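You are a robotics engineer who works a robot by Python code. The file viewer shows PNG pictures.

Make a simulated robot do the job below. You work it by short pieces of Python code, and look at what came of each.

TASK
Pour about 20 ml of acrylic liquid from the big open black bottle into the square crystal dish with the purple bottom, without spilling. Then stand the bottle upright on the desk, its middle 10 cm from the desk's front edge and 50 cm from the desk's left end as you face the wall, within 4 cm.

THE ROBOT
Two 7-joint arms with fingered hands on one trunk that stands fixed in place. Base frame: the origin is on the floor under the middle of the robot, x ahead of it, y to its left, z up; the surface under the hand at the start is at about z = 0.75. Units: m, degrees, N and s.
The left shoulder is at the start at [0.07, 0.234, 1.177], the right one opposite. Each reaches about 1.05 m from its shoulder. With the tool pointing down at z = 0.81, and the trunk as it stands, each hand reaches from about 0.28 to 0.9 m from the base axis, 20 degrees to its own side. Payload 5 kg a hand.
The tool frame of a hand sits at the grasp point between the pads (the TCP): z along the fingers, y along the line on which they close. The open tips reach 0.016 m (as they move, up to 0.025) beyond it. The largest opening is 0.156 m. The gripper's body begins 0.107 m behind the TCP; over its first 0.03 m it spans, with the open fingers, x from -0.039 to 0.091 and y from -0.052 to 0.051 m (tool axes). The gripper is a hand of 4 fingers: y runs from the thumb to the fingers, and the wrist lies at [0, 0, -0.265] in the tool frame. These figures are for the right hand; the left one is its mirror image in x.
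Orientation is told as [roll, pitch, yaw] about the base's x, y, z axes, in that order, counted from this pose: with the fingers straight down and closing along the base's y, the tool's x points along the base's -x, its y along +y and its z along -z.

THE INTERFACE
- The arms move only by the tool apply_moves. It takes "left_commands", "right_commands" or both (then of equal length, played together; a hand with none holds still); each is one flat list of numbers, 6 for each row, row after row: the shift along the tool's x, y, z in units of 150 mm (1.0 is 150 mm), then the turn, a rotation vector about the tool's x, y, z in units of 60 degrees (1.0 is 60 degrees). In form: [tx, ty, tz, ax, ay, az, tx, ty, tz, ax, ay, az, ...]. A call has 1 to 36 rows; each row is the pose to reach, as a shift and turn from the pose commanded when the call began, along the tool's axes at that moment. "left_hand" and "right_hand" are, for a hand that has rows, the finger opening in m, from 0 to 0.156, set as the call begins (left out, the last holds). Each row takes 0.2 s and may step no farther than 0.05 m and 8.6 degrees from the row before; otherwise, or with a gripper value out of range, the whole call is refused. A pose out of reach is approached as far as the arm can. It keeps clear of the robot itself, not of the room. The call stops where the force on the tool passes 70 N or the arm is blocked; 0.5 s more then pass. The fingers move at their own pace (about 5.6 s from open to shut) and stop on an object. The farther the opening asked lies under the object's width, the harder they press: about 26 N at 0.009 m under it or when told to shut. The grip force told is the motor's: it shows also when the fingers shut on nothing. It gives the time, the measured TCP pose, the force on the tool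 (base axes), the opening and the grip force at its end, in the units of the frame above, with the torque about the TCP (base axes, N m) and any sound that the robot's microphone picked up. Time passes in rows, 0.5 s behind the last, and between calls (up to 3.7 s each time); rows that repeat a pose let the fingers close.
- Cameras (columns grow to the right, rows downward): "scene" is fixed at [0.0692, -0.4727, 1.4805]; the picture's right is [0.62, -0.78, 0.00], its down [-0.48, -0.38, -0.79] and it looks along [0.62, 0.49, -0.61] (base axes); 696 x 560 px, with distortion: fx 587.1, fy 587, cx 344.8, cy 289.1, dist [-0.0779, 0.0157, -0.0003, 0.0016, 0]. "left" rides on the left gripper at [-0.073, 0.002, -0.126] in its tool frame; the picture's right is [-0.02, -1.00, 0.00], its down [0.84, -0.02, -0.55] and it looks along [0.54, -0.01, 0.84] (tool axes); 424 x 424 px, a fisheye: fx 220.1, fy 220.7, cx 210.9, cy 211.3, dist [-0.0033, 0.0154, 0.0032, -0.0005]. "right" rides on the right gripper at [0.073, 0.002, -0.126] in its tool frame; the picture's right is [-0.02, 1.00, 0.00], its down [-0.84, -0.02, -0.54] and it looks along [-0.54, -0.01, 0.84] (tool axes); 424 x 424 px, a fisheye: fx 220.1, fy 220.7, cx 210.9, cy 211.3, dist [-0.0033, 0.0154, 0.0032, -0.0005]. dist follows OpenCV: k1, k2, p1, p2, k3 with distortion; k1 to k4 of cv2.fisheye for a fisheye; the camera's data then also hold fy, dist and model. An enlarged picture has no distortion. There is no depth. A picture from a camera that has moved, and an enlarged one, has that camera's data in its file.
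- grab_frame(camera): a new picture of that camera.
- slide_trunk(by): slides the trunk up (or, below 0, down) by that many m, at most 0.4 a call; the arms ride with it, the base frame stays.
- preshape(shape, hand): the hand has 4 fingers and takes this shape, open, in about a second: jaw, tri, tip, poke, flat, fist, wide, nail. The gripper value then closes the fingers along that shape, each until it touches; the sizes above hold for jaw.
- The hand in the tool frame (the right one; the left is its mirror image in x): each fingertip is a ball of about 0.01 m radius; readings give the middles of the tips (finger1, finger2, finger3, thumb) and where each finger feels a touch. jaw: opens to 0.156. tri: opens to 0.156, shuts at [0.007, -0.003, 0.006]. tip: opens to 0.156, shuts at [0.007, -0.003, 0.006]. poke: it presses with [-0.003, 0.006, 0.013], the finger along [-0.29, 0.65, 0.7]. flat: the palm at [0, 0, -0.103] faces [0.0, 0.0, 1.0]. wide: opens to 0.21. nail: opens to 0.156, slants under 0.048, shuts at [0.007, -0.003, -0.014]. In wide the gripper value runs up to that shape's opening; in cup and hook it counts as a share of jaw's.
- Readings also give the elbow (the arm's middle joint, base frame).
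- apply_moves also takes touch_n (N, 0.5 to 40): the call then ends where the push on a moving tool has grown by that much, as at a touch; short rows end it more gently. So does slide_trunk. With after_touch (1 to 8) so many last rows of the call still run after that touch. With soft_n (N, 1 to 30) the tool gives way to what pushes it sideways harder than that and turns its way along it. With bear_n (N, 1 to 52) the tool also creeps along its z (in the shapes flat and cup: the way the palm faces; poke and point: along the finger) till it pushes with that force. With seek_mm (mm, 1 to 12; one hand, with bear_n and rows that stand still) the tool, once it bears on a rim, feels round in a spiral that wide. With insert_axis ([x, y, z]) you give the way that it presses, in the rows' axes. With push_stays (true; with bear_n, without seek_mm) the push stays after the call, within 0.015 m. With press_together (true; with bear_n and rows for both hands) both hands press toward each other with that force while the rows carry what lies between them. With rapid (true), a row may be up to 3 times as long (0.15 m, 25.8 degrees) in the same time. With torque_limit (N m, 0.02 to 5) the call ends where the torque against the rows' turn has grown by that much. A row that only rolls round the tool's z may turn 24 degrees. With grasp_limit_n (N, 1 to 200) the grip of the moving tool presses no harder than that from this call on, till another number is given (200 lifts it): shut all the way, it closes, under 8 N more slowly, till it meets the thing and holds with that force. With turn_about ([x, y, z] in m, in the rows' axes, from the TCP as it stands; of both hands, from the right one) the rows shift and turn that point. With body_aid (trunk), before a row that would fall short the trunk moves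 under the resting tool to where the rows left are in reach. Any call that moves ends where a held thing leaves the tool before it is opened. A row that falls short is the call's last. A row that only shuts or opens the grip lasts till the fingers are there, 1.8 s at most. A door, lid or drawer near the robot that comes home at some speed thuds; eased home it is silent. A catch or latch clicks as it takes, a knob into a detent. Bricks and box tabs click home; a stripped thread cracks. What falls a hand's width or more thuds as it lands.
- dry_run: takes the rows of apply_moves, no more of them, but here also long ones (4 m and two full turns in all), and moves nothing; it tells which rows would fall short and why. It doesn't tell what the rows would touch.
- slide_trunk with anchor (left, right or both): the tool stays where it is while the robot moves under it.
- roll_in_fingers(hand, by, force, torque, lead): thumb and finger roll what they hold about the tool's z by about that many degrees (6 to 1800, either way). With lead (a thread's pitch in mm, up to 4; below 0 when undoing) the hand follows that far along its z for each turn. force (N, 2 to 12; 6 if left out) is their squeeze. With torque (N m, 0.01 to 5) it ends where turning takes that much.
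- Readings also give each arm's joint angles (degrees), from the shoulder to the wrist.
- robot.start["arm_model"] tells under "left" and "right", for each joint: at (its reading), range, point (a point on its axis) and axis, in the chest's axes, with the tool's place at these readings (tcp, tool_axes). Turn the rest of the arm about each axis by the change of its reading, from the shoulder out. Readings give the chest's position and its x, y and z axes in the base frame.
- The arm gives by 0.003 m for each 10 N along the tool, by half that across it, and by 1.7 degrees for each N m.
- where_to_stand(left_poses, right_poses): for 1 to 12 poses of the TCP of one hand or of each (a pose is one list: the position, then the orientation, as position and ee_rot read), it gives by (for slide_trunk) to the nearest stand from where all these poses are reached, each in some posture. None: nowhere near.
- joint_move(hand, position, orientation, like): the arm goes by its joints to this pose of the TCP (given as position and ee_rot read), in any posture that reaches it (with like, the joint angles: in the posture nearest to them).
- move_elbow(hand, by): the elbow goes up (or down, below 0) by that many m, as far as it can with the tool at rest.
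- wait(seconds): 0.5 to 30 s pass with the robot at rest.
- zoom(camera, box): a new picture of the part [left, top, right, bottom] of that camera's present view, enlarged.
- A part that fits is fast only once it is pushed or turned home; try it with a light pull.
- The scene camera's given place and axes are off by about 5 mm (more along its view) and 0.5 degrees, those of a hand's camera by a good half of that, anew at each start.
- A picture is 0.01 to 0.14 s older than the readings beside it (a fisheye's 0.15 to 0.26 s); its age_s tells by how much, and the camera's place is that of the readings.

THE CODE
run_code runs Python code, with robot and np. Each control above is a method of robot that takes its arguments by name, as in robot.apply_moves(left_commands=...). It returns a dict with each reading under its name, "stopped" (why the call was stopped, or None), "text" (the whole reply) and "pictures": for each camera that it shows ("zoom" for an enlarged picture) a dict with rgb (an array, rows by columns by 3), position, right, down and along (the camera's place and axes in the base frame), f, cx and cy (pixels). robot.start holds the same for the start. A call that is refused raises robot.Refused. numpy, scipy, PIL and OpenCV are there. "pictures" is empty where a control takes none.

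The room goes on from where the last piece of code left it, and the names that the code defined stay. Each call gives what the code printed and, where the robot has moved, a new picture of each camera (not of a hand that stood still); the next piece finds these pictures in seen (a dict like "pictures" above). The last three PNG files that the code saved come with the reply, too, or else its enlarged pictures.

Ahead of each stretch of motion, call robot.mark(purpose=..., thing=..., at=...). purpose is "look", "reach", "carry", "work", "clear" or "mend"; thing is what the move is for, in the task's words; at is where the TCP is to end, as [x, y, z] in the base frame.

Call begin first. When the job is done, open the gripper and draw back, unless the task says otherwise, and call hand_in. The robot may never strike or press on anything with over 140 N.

Request:
begin()

```text
The code runs in /workdir/runs/start0.
clock: 0.0
left_position: [0.5989, 0.1512, 1.0698]
left_ee_rot: [0.0, -0.1, 0.0]
left_force: [0.1, 1.1, 0.9]
left_ft_torque: [0.0, -0.02, -0.01]
left_opening: 0.1557
left_grasp_force: 0.0
left_shape: jaw
left_fingertips: [[-0.0219, 0.0884, 0.0058], [0.0218, 0.0875, 0.0056], [0.0208, -0.0879, 0.0063], [-0.0218, -0.088, 0.0063]]
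left_joint angles: [85.7, 42.9, -64.0, 89.5, -93.6, 113.0, -44.9]
left_elbow: [0.3482, 0.4522, 1.1733]
right_position: [0.6221, -0.4, 1.0278]
right_ee_rot: [0.0, 0.0, -0.1]
right_force: [-0.2, -0.4, -0.6]
right_ft_torque: [-0.01, 0.01, 0.02]
right_opening: 0.1558
right_grasp_force: 0.1
right_shape: jaw
right_fingertips: [[0.0222, 0.0875, 0.0069], [-0.0228, 0.0871, 0.006], [-0.0224, -0.0869, 0.006], [0.0227, -0.087, 0.0067]]
right_joint angles: [66.0, 60.3, -41.3, 83.0, -106.4, 115.1, 103.9]
right_elbow: [0.2545, -0.5272, 1.12]
trunk travel left (down, up): [-0.563, 0.377]
chest position: [0.0008, -0.0006, 1.1779]
chest axes: [[1.0, 0.0, -0.0002], [0.0, 1.0, 0.0001], [0.0002, -0.0001, 1.0]]
at 0 s; pictures: scene, right, left
```

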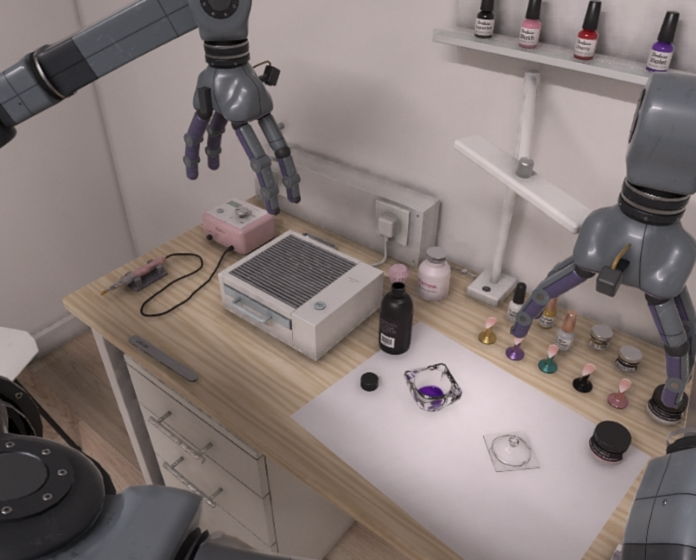

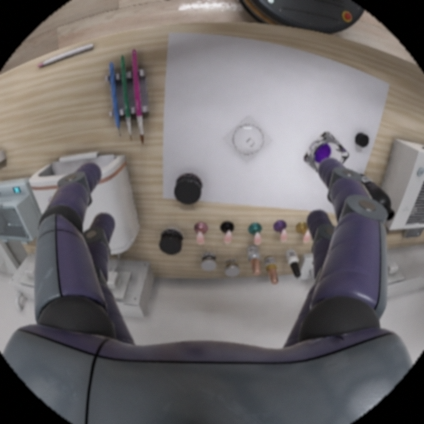

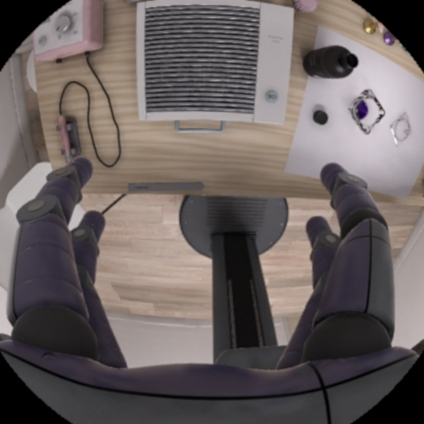

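```python
print(robot.start.keys())
for k,v in robot.start['pictures'].items():
    print(k,{a:b for a,b in v.items() if a!='rgb'})
print(robot.start['arm_model'])
z1=robot.zoom(camera='scene',box=[345,260,485,420])
z2=robot.zoom(camera='left',box=[290,30,410,150])
z3=robot.zoom(camera='right',box=[290,115,410,235])
for z in (z1,z2,z3):
    print(z['text']); print({a:(b if a!='rgb' else b.shape) for a,b in z['pictures']['zoom'].items()})
```

```text
dict_keys(['stopped', 'text', 'clock', 'left_position', 'left_ee_rot', 'left_force', 'left_ft_torque', 'left_opening', 'left_grasp_force', 'left_shape', 'left_fingertips', 'left_joint angles', 'left_elbow', 'right_position', 'right_ee_rot', 'right_force', 'right_ft_torque', 'right_opening', 'right_grasp_force', 'right_shape', 'right_fingertips', 'right_joint angles', 'right_elbow', 'trunk travel left (down, up)', 'chest position', 'chest axes', 'pictures', 'arm_model'])
scene {'position': array([ 0.0692, -0.4727,  1.4805]), 'right': array([ 0.6234, -0.7819,  0.    ]), 'down': array([-0.4798, -0.3825, -0.7896]), 'along': array([ 0.6174,  0.4922, -0.6137]), 'f': 587.1, 'cx': 344.8, 'cy': 289.1, 'fy': 587.0, 'dist': array([-0.0779,  0.0157, -0.0003,  0.0016,  0.    ]), 'model': 'radial', 'age_s': 0.05}
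right {'position': array([ 0.547 , -0.3986,  1.1538]), 'right': array([ 0.0234,  0.9997, -0.0013]), 'down': array([ 0.8385, -0.0189,  0.5444]), 'along': array([ 0.5443, -0.0137, -0.8388]), 'f': 220.1, 'cx': 210.9, 'cy': 211.3, 'fy': 220.7, 'dist': array([-0.0033,  0.0154,  0.0032, -0.0005]), 'model': 'fisheye', 'age_s': 0.203}
left {'position': array([0.6715, 0.1518, 1.1957]), 'right': array([ 0.0224, -0.9997,  0.0013]), 'down': array([-0.8379, -0.018 ,  0.5455]), 'along': array([-0.5453, -0.0134, -0.8382]), 'f': 220.1, 'cx': 210.9, 'cy': 211.3, 'fy': 220.7, 'dist': array([-0.0033,  0.0154,  0.0032, -0.0005]), 'model': 'fisheye', 'age_s': 0.196}
{'left': {'at': [85.69, 42.89, -63.99, 89.46, -93.63, 112.99, -44.89], 'range': [[-66.0, 170.0], [-23.0, 147.0], [-147.0, 147.0], [2.0, 144.0], [-164.0, 164.0], [-115.0, 115.0], [-172.0, 172.0]], 'point': [[0.0698, 0.1571, 0.0001], [0.0698, 0.2337, 0.0001], [0.1468, 0.3054, -0.0057], [0.3476, 0.4512, -0.0064], [0.4593, 0.3856, 0.0446], [0.5979, 0.1503, 0.1569], [0.5979, 0.1503, 0.1019]], 'axis': [[0.0, -1.0, 0.0001], [0.0749, 0.0001, 0.9972], [-0.7307, -0.6805, 0.0549], [0.2303, -0.3214, -0.9185], [-0.6496, 0.652, -0.391], [0.7085, 0.7057, -0.0004], [0.0, 0.0006, 1.0]], 'slides': [False, False, False, False, False, False, False], 'tcp': [0.5979, 0.1502, -0.1077], 'tool_axes': [[-1.0, 0.0002, 0.0], [0.0002, 1.0, -0.0006], [0.0, -0.0006, -1.0]]}, 'right': {'at': [66.0, 60.32, -41.34, 82.96, -106.39, 115.14, 103.92], 'range': [[-66.0, 170.0], [-23.0, 147.0], [-147.0, 147.0], [2.0, 144.0], [-164.0, 164.0], [-115.0, 115.0], [-172.0, 172.0]], 'point': [[0.0698, -0.1569, 0.0001], [0.0698, -0.2335, 0.0001], [0.1175, -0.3251, -0.0211], [0.256, -0.528, -0.0558], [0.3862, -0.5282, -0.0067], [0.6224, -0.3996, 0.1152], [0.6224, -0.3996, 0.0602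]], 'axis': [[0.0, -1.0, 0.0001], [-0.4066, -0.0001, -0.9136], [0.4524, -0.8688, -0.2013], [-0.3273, -0.3717, 0.8687], [0.8788, 0.2182, 0.4245], [-0.2409, 0.9706, -0.0002], [-0.0004, -0.0003, -1.0]], 'slides': [False, False, False, False, False, False, False], 'tcp': [0.6223, -0.3997, -0.1494], 'tool_axes': [[-1.0, -0.0004, 0.0004], [-0.0004, 1.0, -0.0003], [-0.0004, -0.0003, -1.0]]}}
3.49 times; it has an f, cx and cy of its own
{'position': array([ 0.0692, -0.4727,  1.4805]), 'right': array([ 0.6234, -0.7819,  0.    ]), 'down': array([-0.4798, -0.3825, -0.7896]), 'along': array([ 0.6174,  0.4922, -0.6137]), 'f': 2047.6, 'cx': 101.3, 'cy': 101.7, 'age_s': 0.05, 'rgb': (562, 696, 3)}
1.04 times; it has an f, cx and cy of its own
{'position': array([0.6715, 0.1518, 1.1957]), 'right': array([ 0.0224, -0.9997,  0.0013]), 'down': array([-0.8379, -0.018 ,  0.5455]), 'along': array([-0.5453, -0.0134, -0.8382]), 'f': 229.7, 'cx': -68.7, 'cy': 492.3, 'age_s': 0.196, 'rgb': (424, 424, 3)}
1.93 times; it has an f, cx and cy of its own
{'position': array([ 0.547 , -0.3986,  1.1538]), 'right': array([ 0.0234,  0.9997, -0.0013]), 'down': array([ 0.8385, -0.0189,  0.5444]), 'along': array([ 0.5443, -0.0137, -0.8388]), 'f': 425.5, 'cx': -160.7, 'cy': 321.0, 'age_s': 0.203, 'rgb': (424, 424, 3)}
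at 0 s; pictures: 002_zoom.png, 003_zoom.png, 004_zoom.png
```

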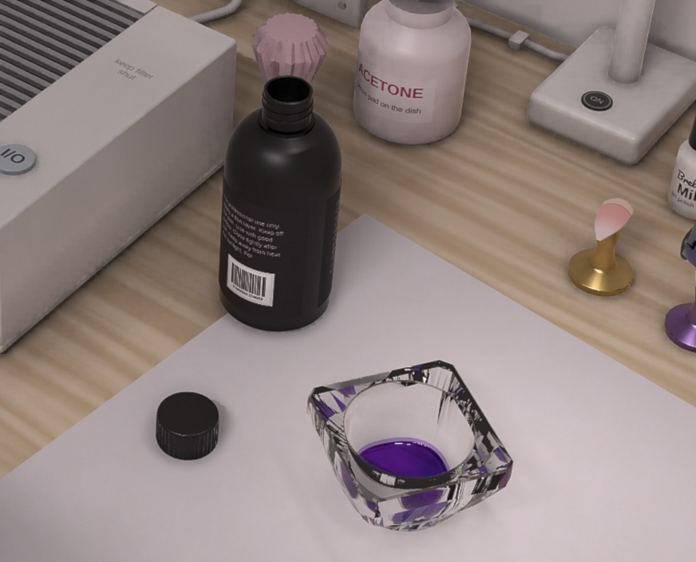

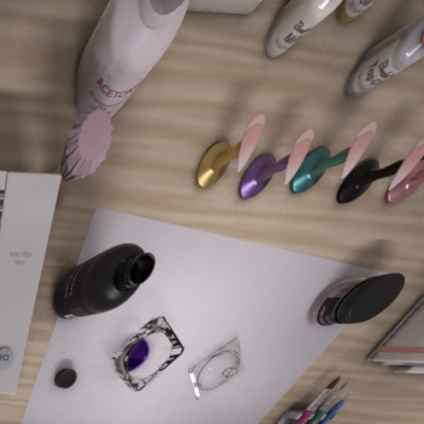

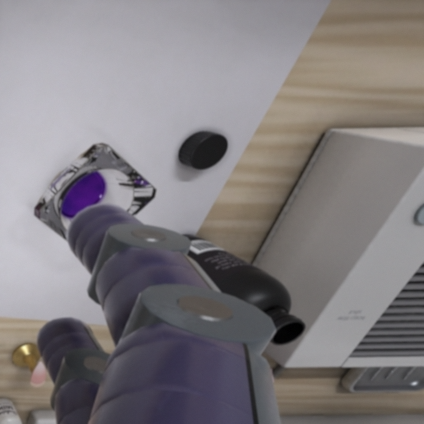

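```python
import cv2
from PIL import Image
from scipy.spatial.transform import Rotation as Rot
def ray(c,u,v):
    K=np.array([[c['f'],0,c['cx']],[0,c.get('fy',c['f']),c['cy']],[0,0,1.]])
    p=np.array([[[u,v]]],float)
    m=c.get('model')
    if m=='fisheye': q=cv2.fisheye.undistortPoints(p,K,np.array(c['dist'],float))[0,0]
    elif m=='radial': q=cv2.undistortPoints(p,K,np.array(c['dist'],float))[0,0]
    else: q=np.array([(u-c['cx'])/c['f'],(v-c['cy'])/c['f']])
    d=q[0]*c['right']+q[1]*c['down']+c['along']
    return np.array(c['position']),d/np.linalg.norm(d)
def onz(c,u,v,z):
    o,d=ray(c,u,v); return o+d*(z-o[2])/d[2]
def proj(c,P):
    P=np.atleast_2d(P)-c['position']
    q=np.stack([P@c['right'],P@c['down'],P@c['along']],1)
    K=np.array([[c['f'],0,c['cx']],[0,c.get('fy',c['f']),c['cy']],[0,0,1.]])
    m=c.get('model')
    if m=='fisheye': return cv2.fisheye.projectPoints(q[None],np.zeros(3),np.zeros(3),K,np.array(c['dist'],float))[0][0]
    if m=='radial': return cv2.projectPoints(q,np.zeros(3),np.zeros(3),K,np.array(c['dist'],float))[0][:,0]
    return q[:,:2]/q[:,2:]*c['f']+[c['cx'],c['cy']]
def tri(rays):
    A=np.zeros((3,3));b=np.zeros(3)
    for o,d in rays:
        M=np.eye(3)-np.outer(d,d);A+=M;b+=M@o
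    p=np.linalg.solve(A,b)
    return p,[round(float(np.linalg.norm(np.cross(p-o,d))),4) for o,d in rays]
def Z(cam,box):
    return robot.zoom(camera=cam,box=box)['pictures']['zoom']
def save(c,name,s=1):
    im=Image.fromarray(c['rgb'] if isinstance(c,dict) else c)
    if s!=1: im=im.resize((int(im.width*s),int(im.height*s)),Image.BICUBIC)
    im.save(name)
S0=robot.start['pictures']
zb=Z('scene',[350,275,440,360]); zd=Z('scene',[390,352,476,422]); zl=Z('left',[300,40,362,85])
save(zb,'zb.png');save(zd,'zd.png');save(zl,'zl.png',2)
for z in (zb,zd,zl): print(z['f'],z['cx'],z['cy'])
```

```text
3872.6 16.1 93.0
4652.8 -355.0 -499.6
715.4 -347.5 893.2
at 0 s; pictures: zb.png, zd.png, zl.png
```

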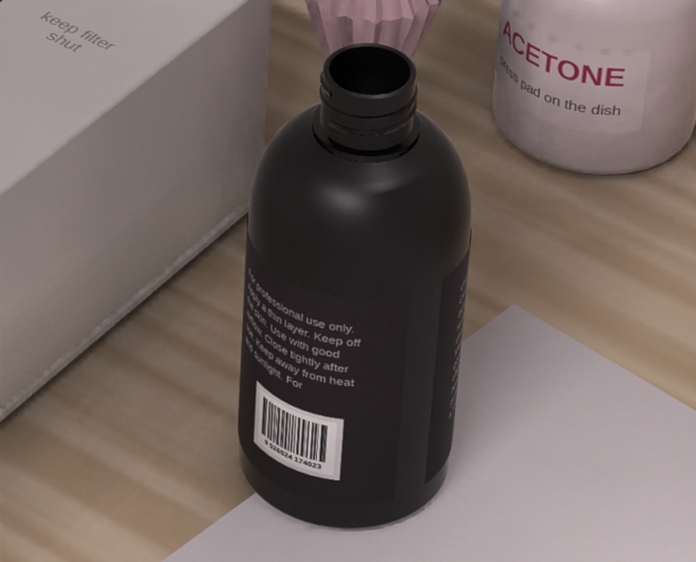

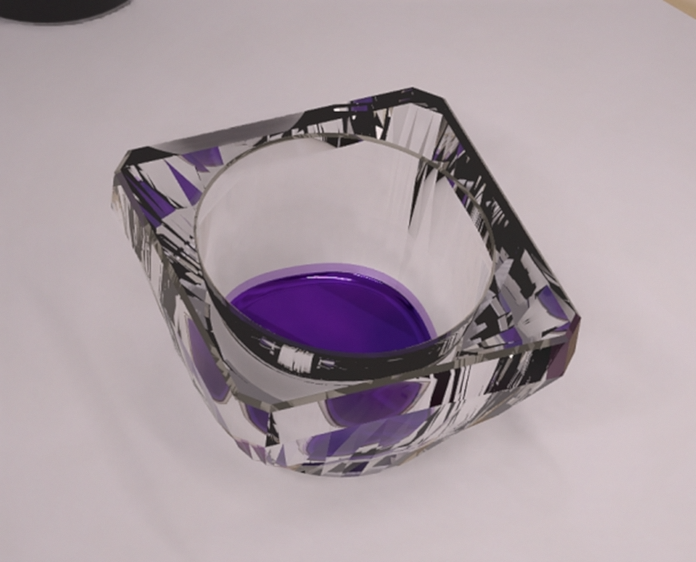

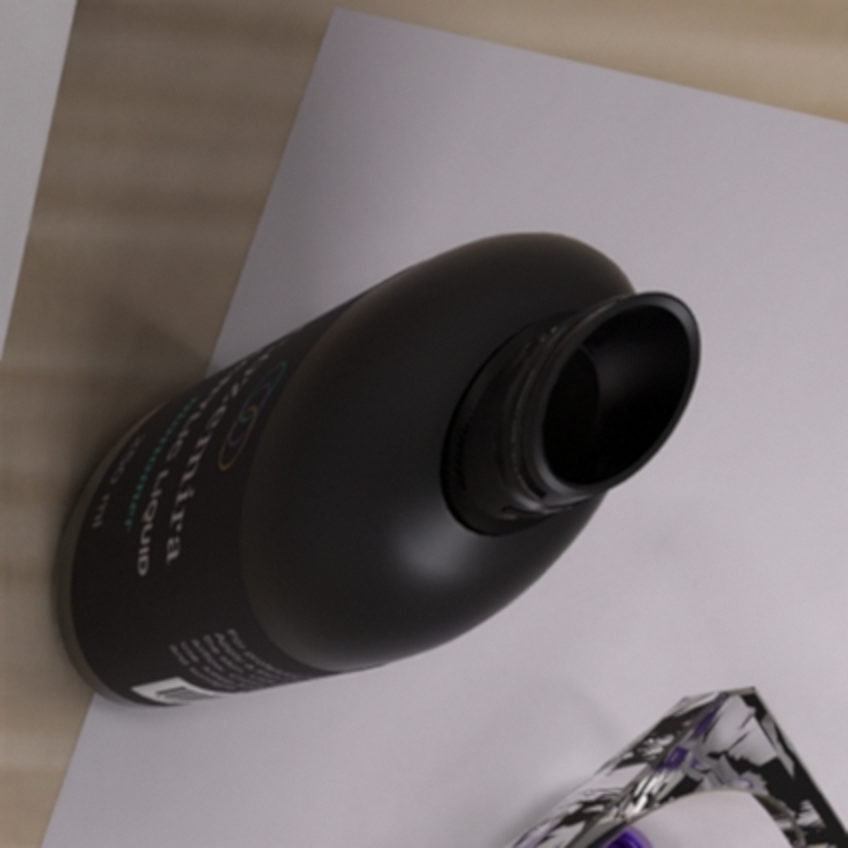

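```python
zld=Z('left',[345,85,390,138]); zrd=Z('right',[300,126,352,172]); zc=Z('scene',[55,250,175,350])
save(zld,'zld.png',2);save(zrd,'zrd.png',2);save(zc,'zc.png')
za=z1['pictures']['zoom'];zla=z2['pictures']['zoom'];zra=z3['pictures']['zoom']
print('mouth',tri([ray(zb,370,69),ray(zl,617/2,392/2),ray(zra,290,332)]))
print('paper corner',tri([ray(zb,515,305),ray(zl,335/2,9/2)]))
print('cap top',tri([ray(za,187,413),ray(zla,66,377),ray(zra,209,152)]))
```

```text
mouth (array([ 0.73841821, -0.05648375,  0.8821764 ]), [0.0025, 0.0006, 0.0023])
paper corner (array([ 0.82229154, -0.05840911,  0.74542839]), [0.0015, 0.0015])
cap top (array([ 0.62989042, -0.07891422,  0.76156856]), [0.0013, 0.002, 0.003])
at 0 s; pictures: zld.png, zrd.png, zc.png
```

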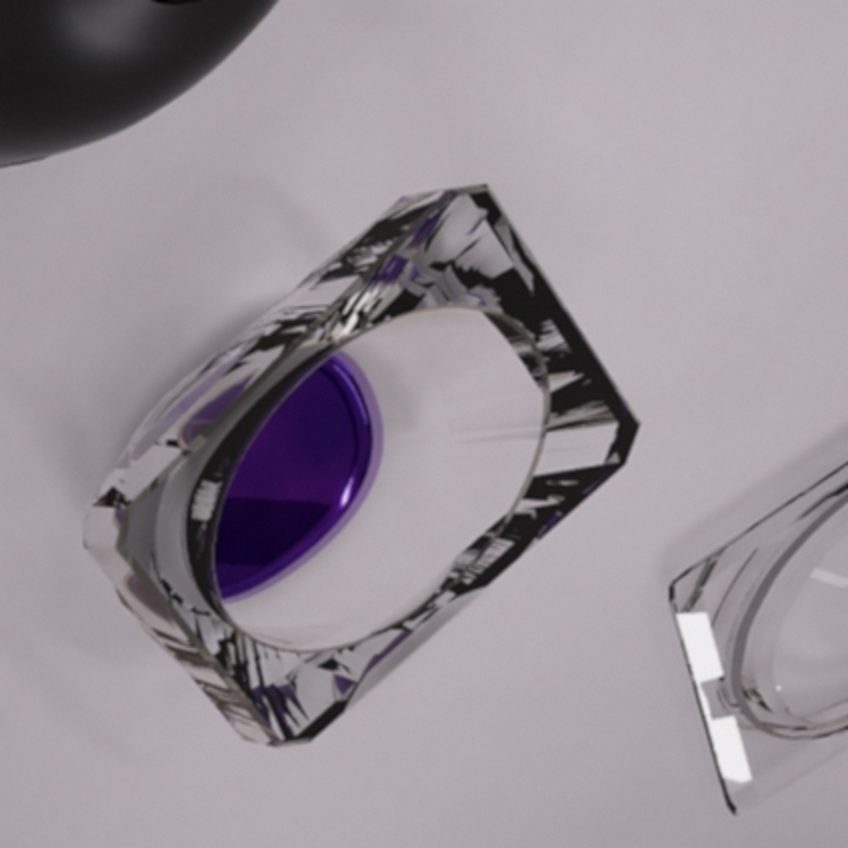

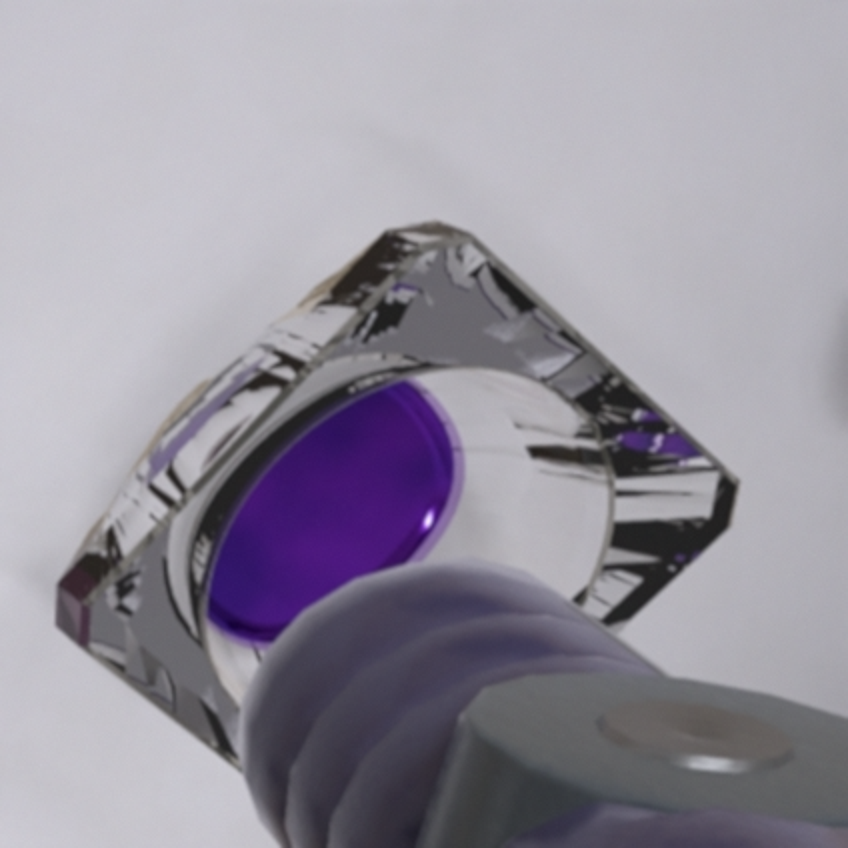

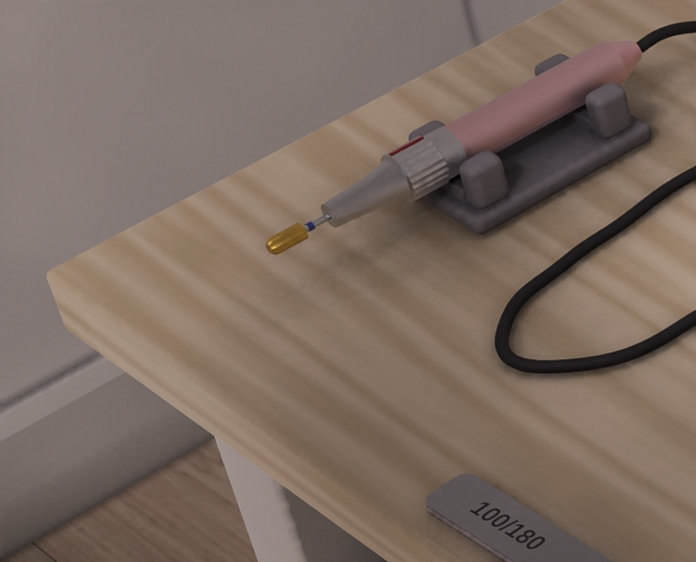

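```python
a1=Z('left',[20,130,130,230]); a2=Z('left',[260,145,320,205]); a3=Z('scene',[235,380,345,480])
save(a1,'a1.png',2);save(a2,'a2.png',2);save(a3,'a3.png')
```

```text
at 0 s; pictures: a1.png, a2.png, a3.png
```

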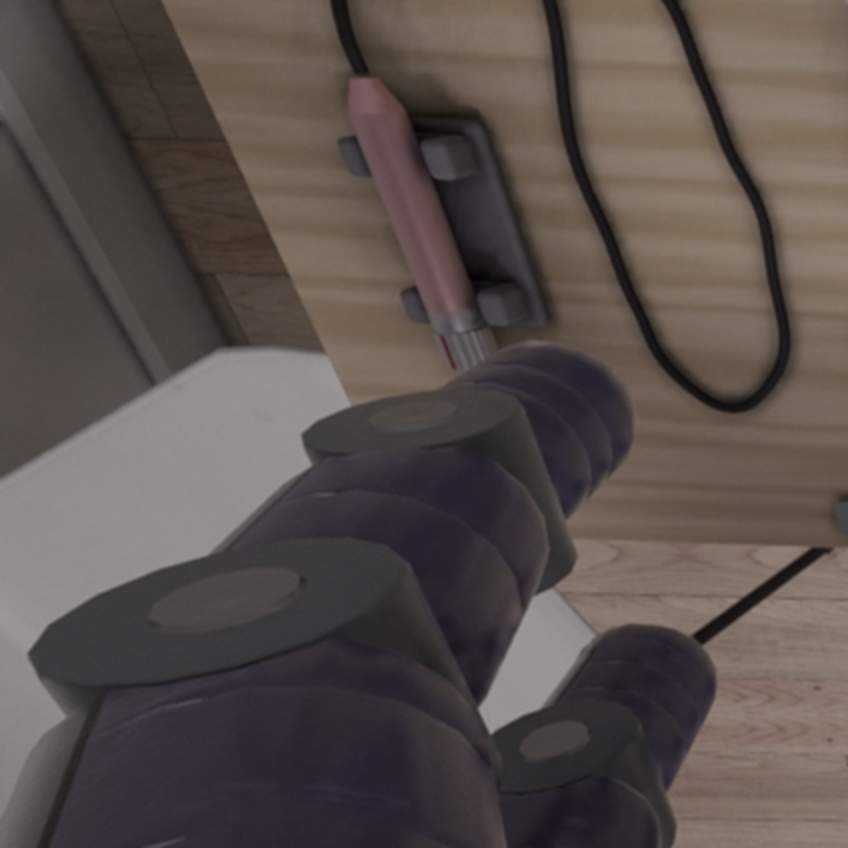

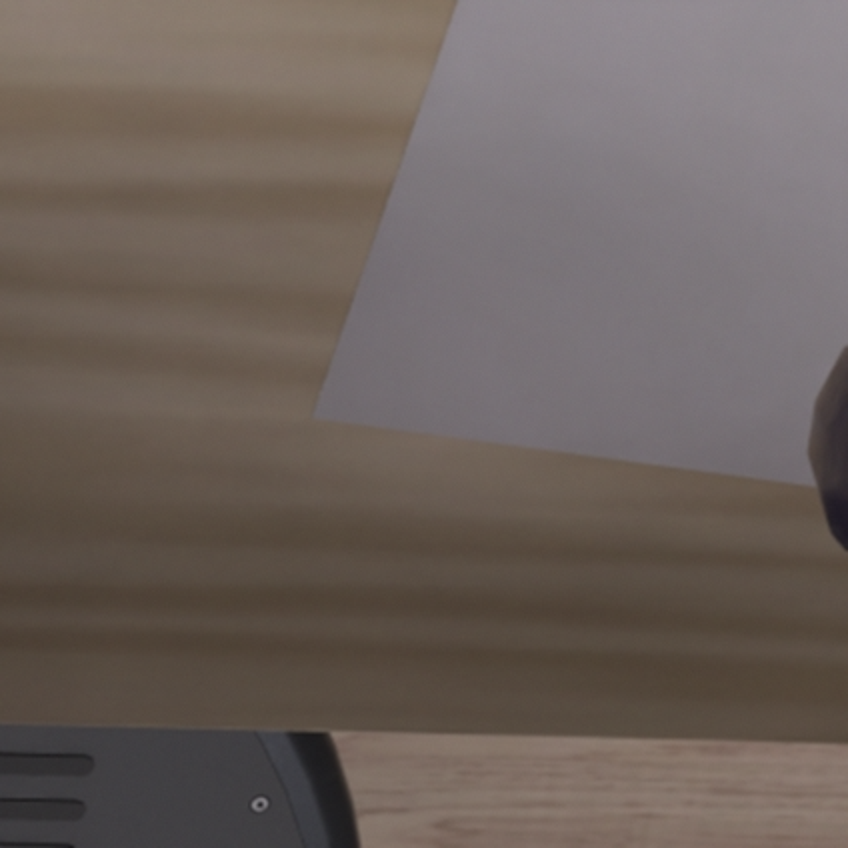

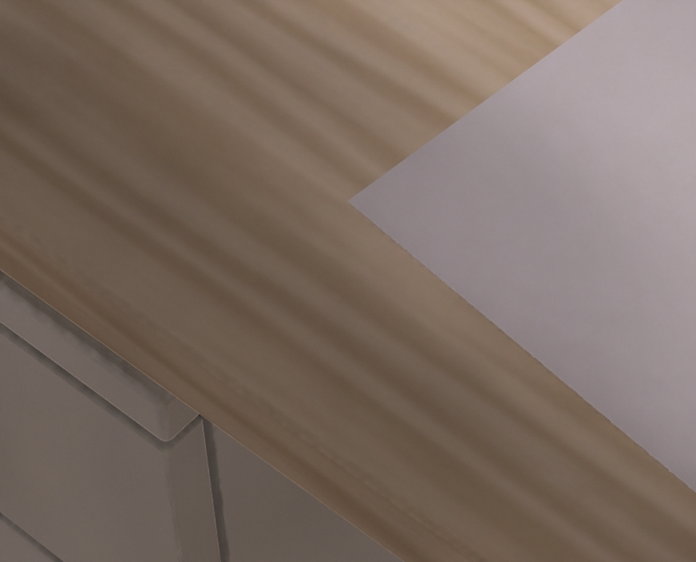

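```python
b1=Z('right',[350,50,410,110]); b2=Z('right',[135,5,205,65]); b3=Z('right',[140,165,220,260])
save(b1,'b1.png',2);save(b2,'b2.png',2);save(b3,'b3.png',2)
```

```text
at 0 s; pictures: b1.png, b2.png, b3.png
```

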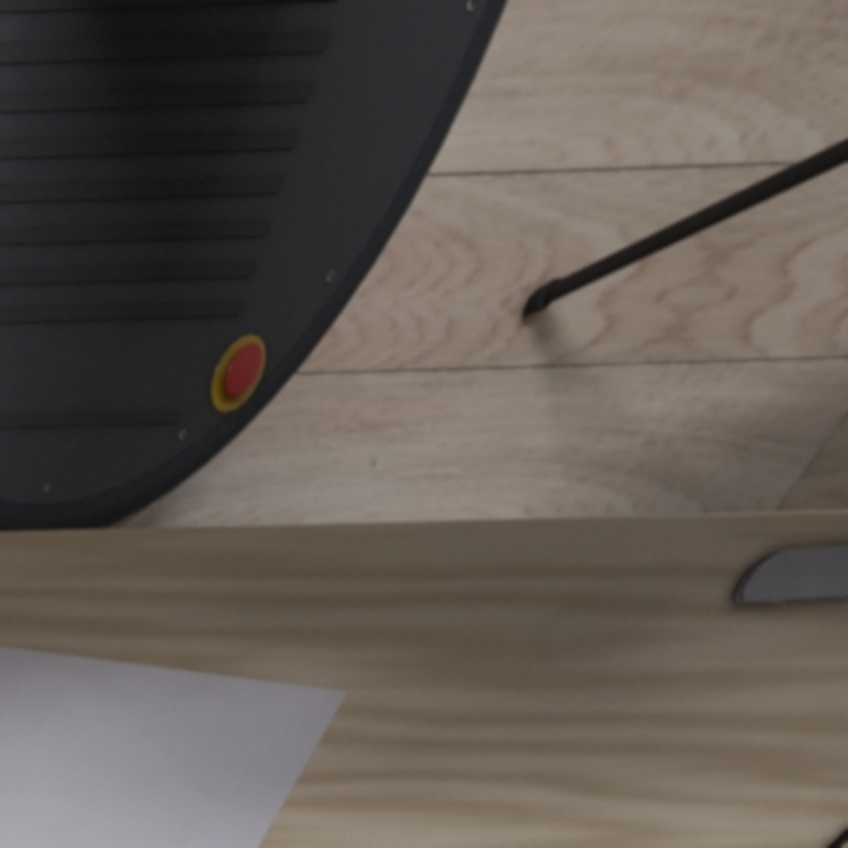

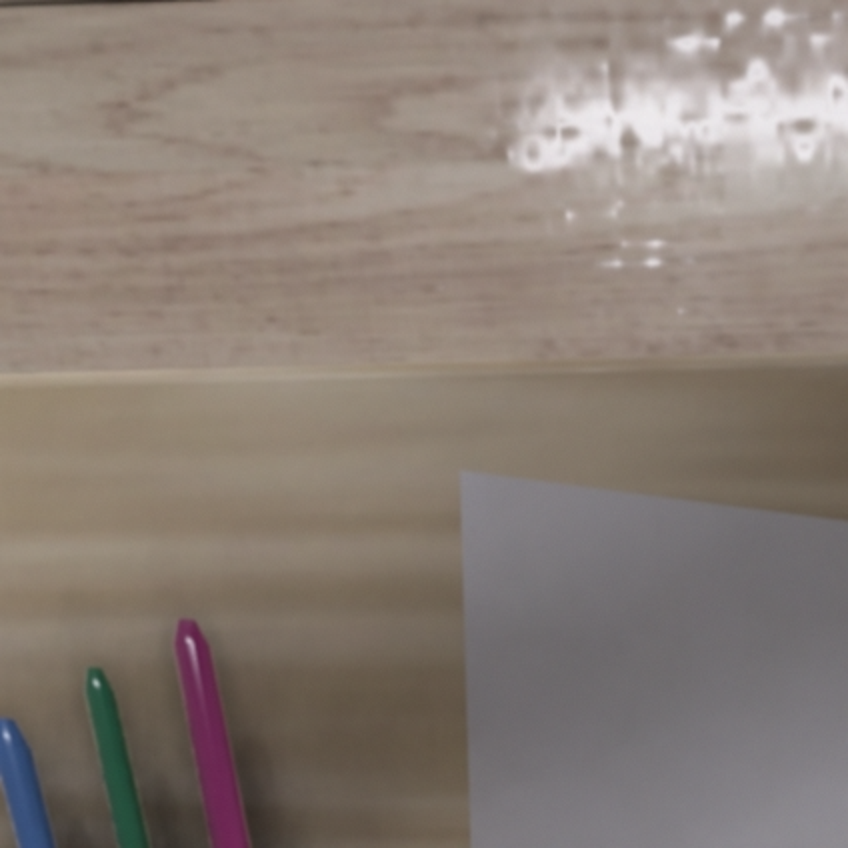

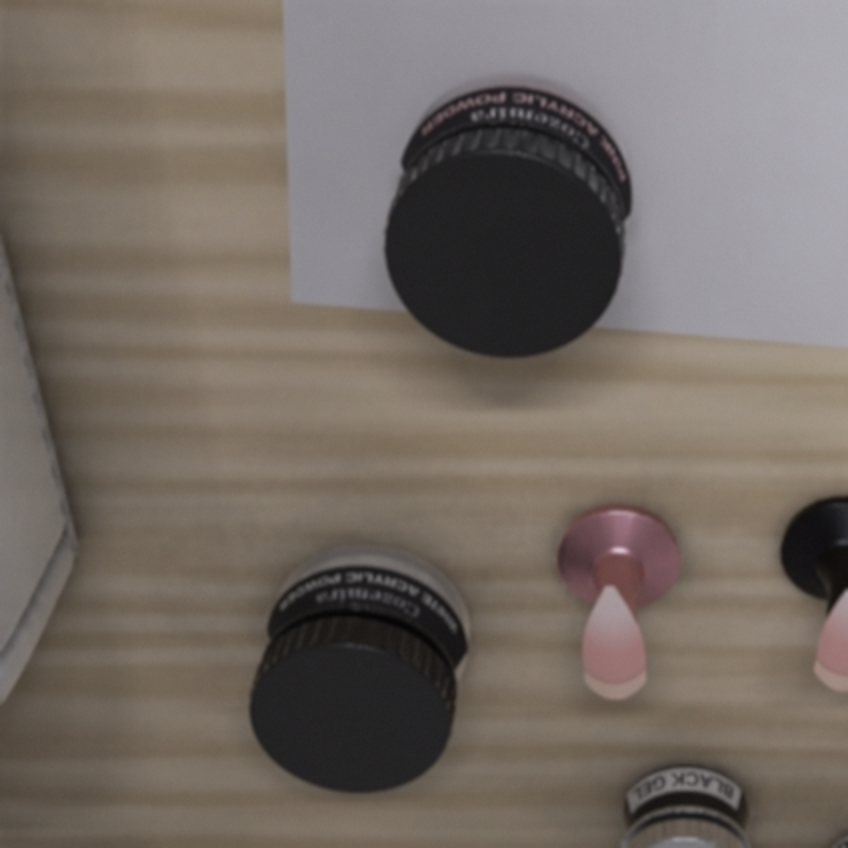

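```python
save(S0['scene'],'s0.png',2);save(S0['left'],'l0.png',2.5);save(S0['right'],'r0.png',2.5)
```

```text
at 0 s; pictures: s0.png, l0.png, r0.png
```

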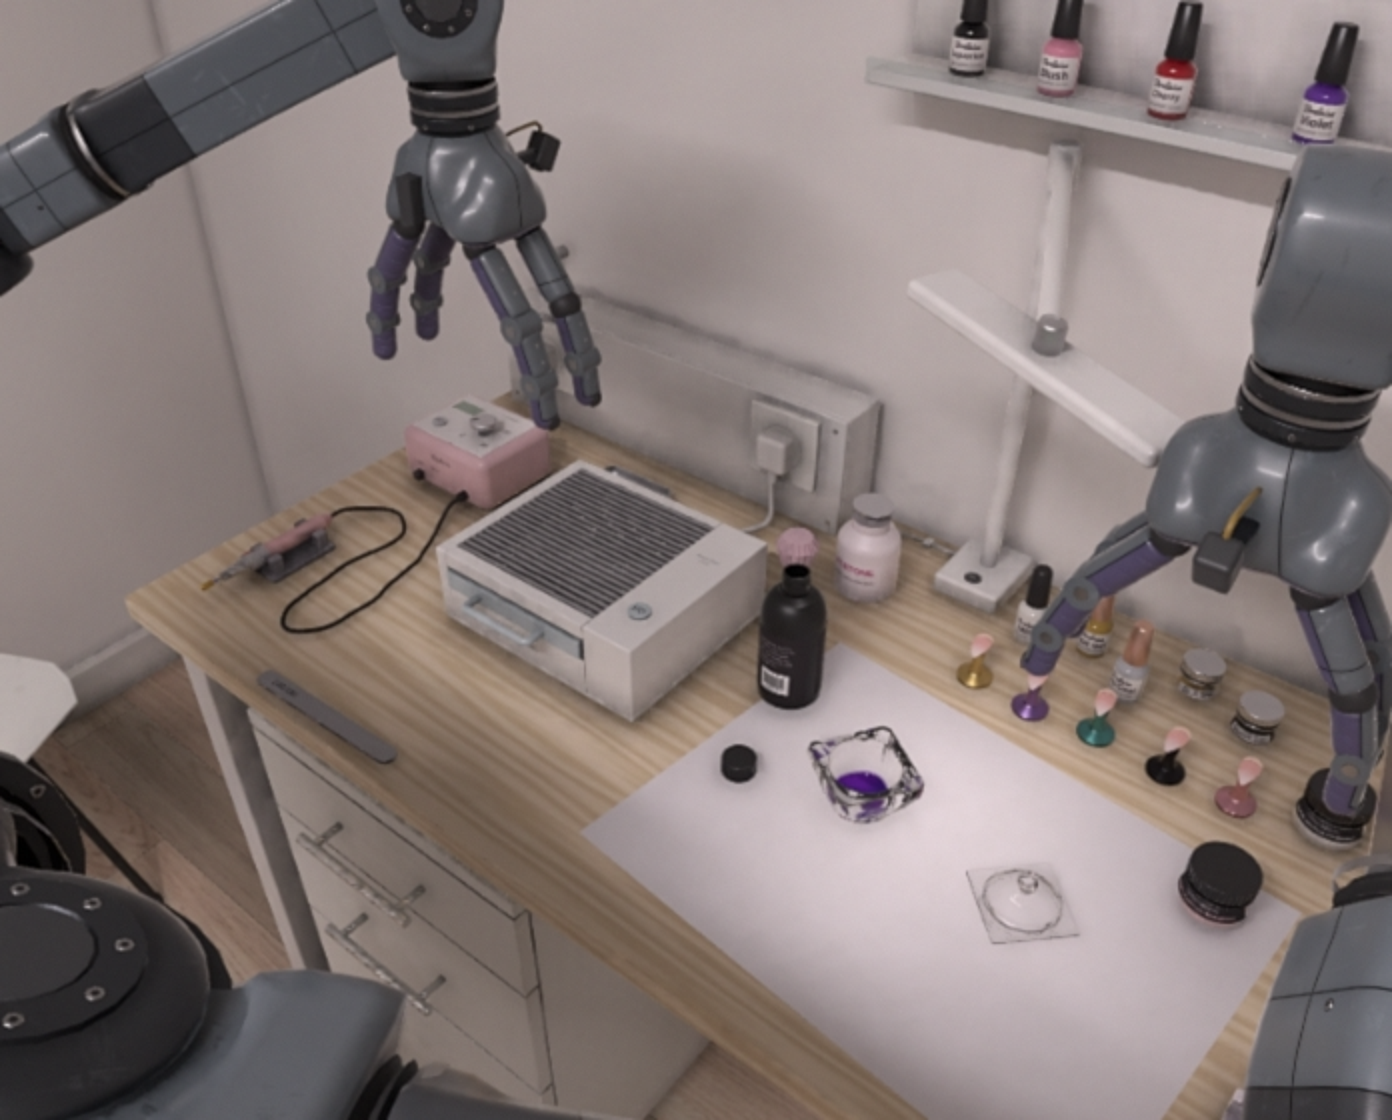

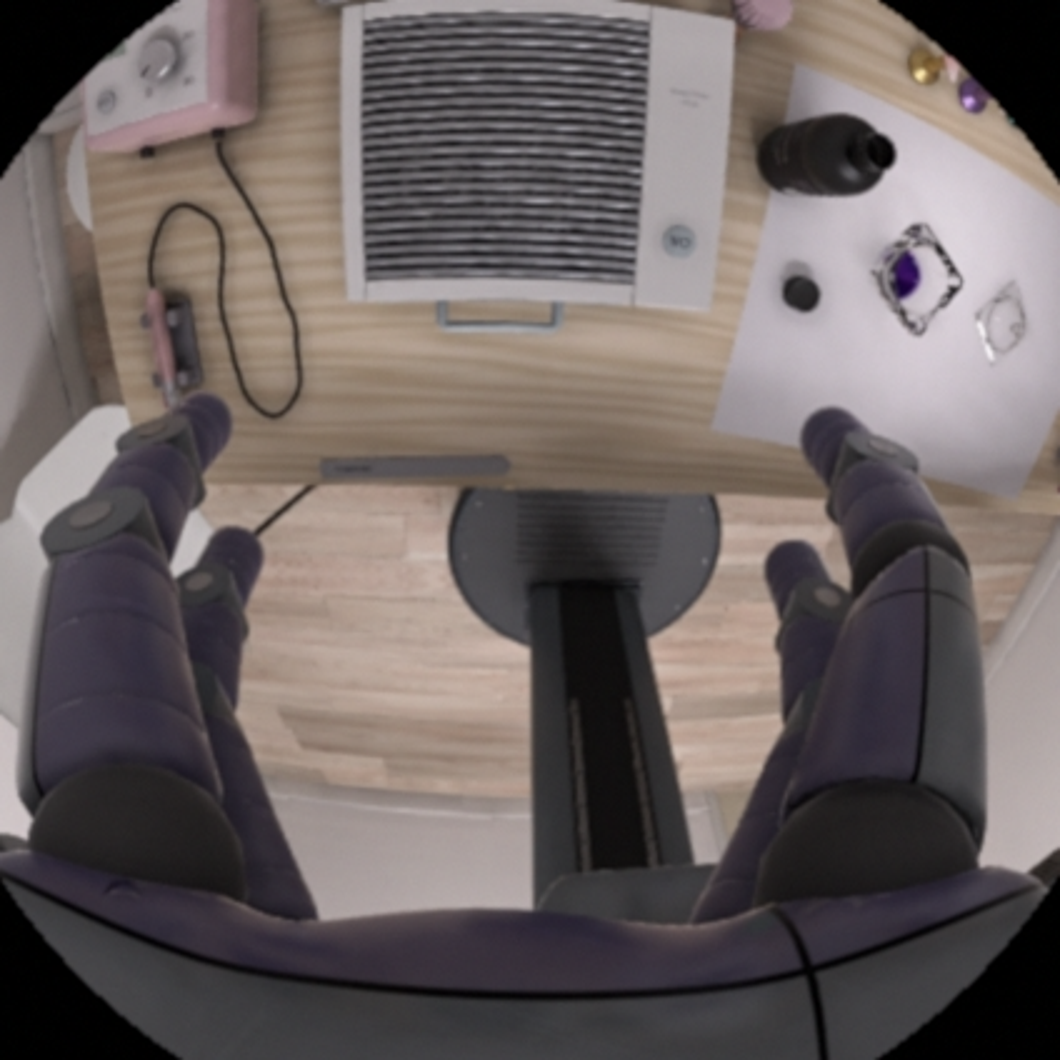

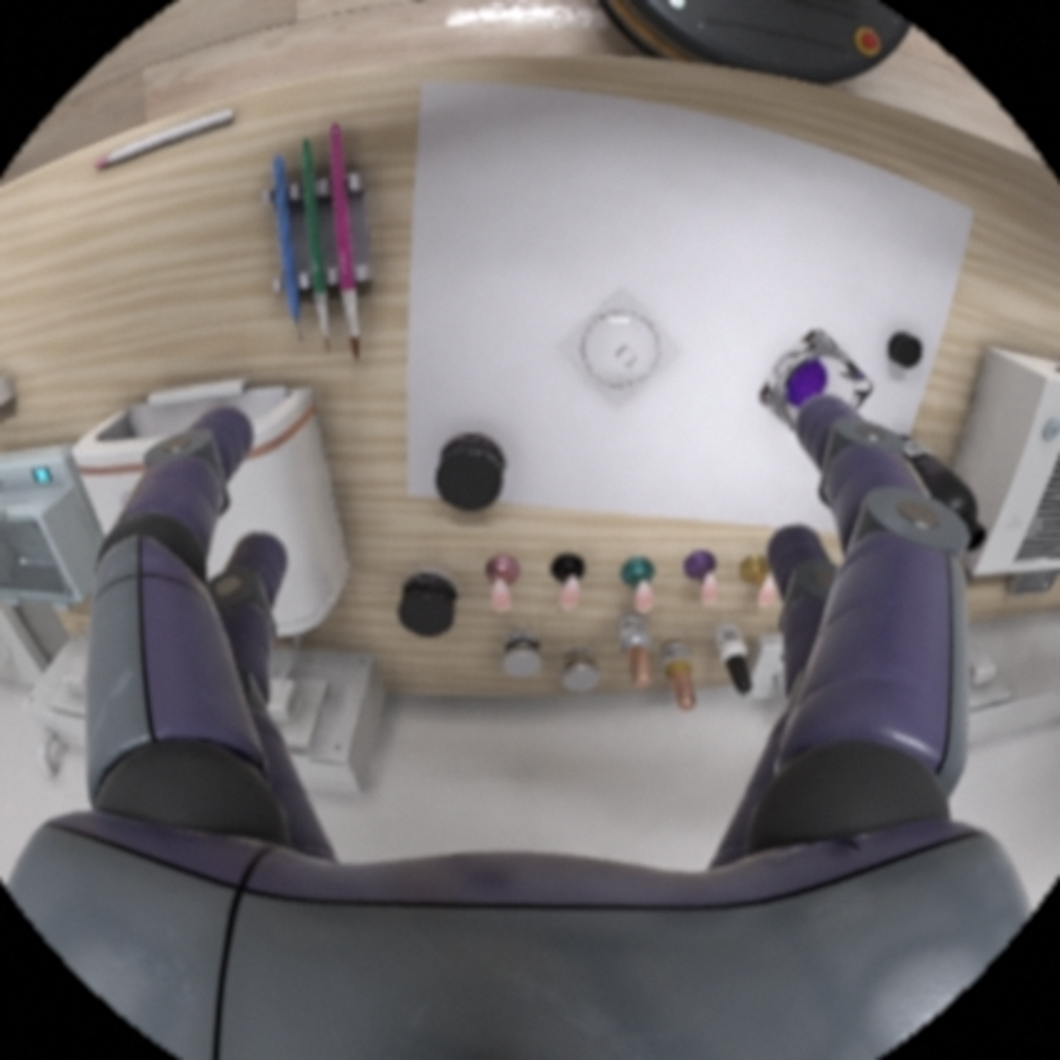

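```python
np.set_printoptions(precision=4,suppress=True,linewidth=160)
sc,lc,rc=S0['scene'],S0['left'],S0['right']
print('paper FL',tri([ray(a3,348,201),ray(a2,313/2,417/2),ray(b1,347/2,691/2)]))
print('paper BR',tri([ray(sc,1299/2-.25,912/2-.25),ray(b3,292/2,302/2)]))
print('paper FR',tri([ray(lc,1015/2.5-.3,497/2.5-.3),ray(b2,461/2,470/2)]))
for z in (0.75,0.747):
  print(z)
  print('corner',onz(zc,47,274,z), 'left edge',onz(zc,565,0,z),onz(a1,163/2,0,z),onz(a1,350/2,402/2,z))
  print('front',onz(a1,580/2,540/2,z),onz(a2,0,725/2,z),onz(a2,423,743/2,z),onz(b1,0,530/2,z),onz(b1,423,509/2,z),onz(b2,0,373/2,z))
# dish corners
print('dish back',tri([ray(zd,425,92),ray(zld,475/2,187/2)]))
print('dish right',tri([ray(zd,575,325),ray(zld,632/2,443/2),ray(zrd,88/2,622/2)]))
print('dish front',tri([ray(zd,255,405),ray(zld,295/2,740/2),ray(zrd,455/2,238/2)]))
print('dish left',tri([ray(zd,122,162),ray(zld,120/2,530/2),ray(zrd,735/2,503/2)]))
print('collector FR top',tri([ray(sc,631/2,655/2),ray(lc,709/2.5,308/2.5)]))
print('collector BR top',tri([ray(sc,767/2,544/2),ray(lc,735/2.5,17/2.5)]))
print('collector FL top',tri([ray(sc,438/2,546/2),ray(lc,349/2.5,300/2.5)]))
print('collector FR bottom',onz(sc,633/2,721/2,.75))
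print('brush',tri([ray(za,290,38),ray(zla,92,143)]))
print('lamp base',onz(sc,990/2,562/2,.775))
print('lid',onz(sc,1022/2,903/2,.755),onz(rc,620/2.5,347/2.5,.755))
print('gold',onz(sc,974/2,675/2,.75),'purple',onz(sc,1030/2,708/2,.75),'acetone',onz(sc,866/2,582/2,.75))
for z in (0.78,0.785,0.79,0.795):
  for c,pts,s in ((zd,[(196,220),(215,175),(260,145),(320,135),(400,147),(460,187),(495,255),(478,310),(430,345),(360,357),(290,345),(225,300)],1),(zld,[(460,307),(525,335),(548,400),(525,490),(450,580),(370,635),(300,651),(240,630),(215,560),(240,460),(300,380),(380,325)],2),(zrd,[(460,367),(560,395),(612,490),(590,590),(200,610),(225,520),(290,435),(370,385),(220,680)],2)):
    P=np.array([onz(c,u/s,v/s,z)[:2] for u,v in pts])
    A=np.c_[2*P,np.ones(len(P))]; x=np.linalg.lstsq(A,(P**2).sum(1),rcond=None)[0]
    r=np.sqrt(x[2]+x[0]**2+x[1]**2); print(z,x[:2],r,np.std(np.linalg.norm(P-x[:2],axis=1)))
```

```text
paper FL (array([ 0.4943, -0.0201,  0.7474]), [0.0016, 0.0044, 0.0047])
paper BR (array([ 0.7737, -0.5046,  0.7477]), [0.0023, 0.0023])
paper FR (array([ 0.4444, -0.4672,  0.7486]), [0.0025, 0.0025])
0.75
corner [0.4222 0.5407 0.75  ] left edge [0.648  0.5407 0.75  ] [0.6569 0.5557 0.75  ] [0.4985 0.5579 0.75  ]
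front [0.4278 0.4752 0.75  ] [0.4241 0.0299 0.75  ] [ 0.4237 -0.1409  0.75  ] [ 0.4322 -0.2376  0.75  ] [0.4351 0.1813 0.75  ] [ 0.4309 -0.5602  0.75  ]
0.747
corner [0.4237 0.5449 0.747 ] left edge [0.6503 0.5448 0.747 ] [0.6568 0.5584 0.747 ] [0.4973 0.5607 0.747 ]
front [0.4261 0.4774 0.747 ] [0.4224 0.0291 0.747 ] [ 0.422  -0.1429  0.747 ] [ 0.4313 -0.2364  0.747 ] [0.4342 0.1856 0.747 ] [ 0.4301 -0.5614  0.747 ]
dish back (array([ 0.7092, -0.1713,  0.7907]), [0.0014, 0.0014])
dish right (array([ 0.6721, -0.2273,  0.7912]), [0.0015, 0.0018, 0.0031])
dish front (array([ 0.6162, -0.1881,  0.7906]), [0.0018, 0.0022, 0.0036])
dish left (array([ 0.6552, -0.132 ,  0.7895]), [0.0019, 0.0024, 0.0041])
collector FR top (array([0.6139, 0.0251, 0.8266]), [0.0006, 0.0006])
collector BR top (array([0.8157, 0.0257, 0.8283]), [0.0032, 0.0032])
collector FL top (array([0.6152, 0.2688, 0.8286]), [0.0022, 0.0022])
collector FR bottom [0.6134 0.0247 0.75  ]
brush (array([0.8323, 0.0033, 0.8312]), [0.0021, 0.0021])
lamp base [ 0.987  -0.1255  0.775 ]
lid [ 0.6441 -0.3324  0.755 ] [ 0.6479 -0.3328  0.755 ]
gold [ 0.8536 -0.1818  0.75  ] purple [ 0.8457 -0.242   0.75  ] acetone [ 0.9103 -0.0301  0.75  ]
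0.78 [ 0.6701 -0.1756] 0.03057198482509521 0.0003033379280007988
0.78 [ 0.6616 -0.1888] 0.03104401327723598 0.00031848369784413246
0.78 [ 0.6712 -0.1736] 0.03107530898455667 0.00041545899589556394
0.785 [ 0.6658 -0.1777] 0.0303537693730956 0.00030117277505290336
0.785 [ 0.6617 -0.1847] 0.030670618842819432 0.00031465300626553824
0.785 [ 0.6695 -0.1767] 0.03065964139515497 0.00040990175946035496
0.79 [ 0.6615 -0.1798] 0.03013555392109158 0.00029900762210501687
0.79 [ 0.6618 -0.1806] 0.03029722440841052 0.0003108223146869456
0.79 [ 0.6678 -0.1797] 0.030243973805740215 0.0004043445230251697
0.795 [ 0.6572 -0.182 ] 0.029917338469087458 0.00029684246915707464
0.795 [ 0.6619 -0.1765] 0.029923829973996886 0.00030699162310834975
0.795 [ 0.6662 -0.1827] 0.029828306216326803 0.00039878728658997295
at 0 s; pictures: none, as the robot has not moved
```

```python
c1=Z('scene',[440,60,610,240]); c2=Z('scene',[455,240,545,315]); c3=Z('scene',[490,65,570,190])
save(c1,'c1.png',1.5);save(c2,'c2.png');save(c3,'c3.png',2)
```

```text
at 0 s; pictures: c1.png, c2.png, c3.png
```

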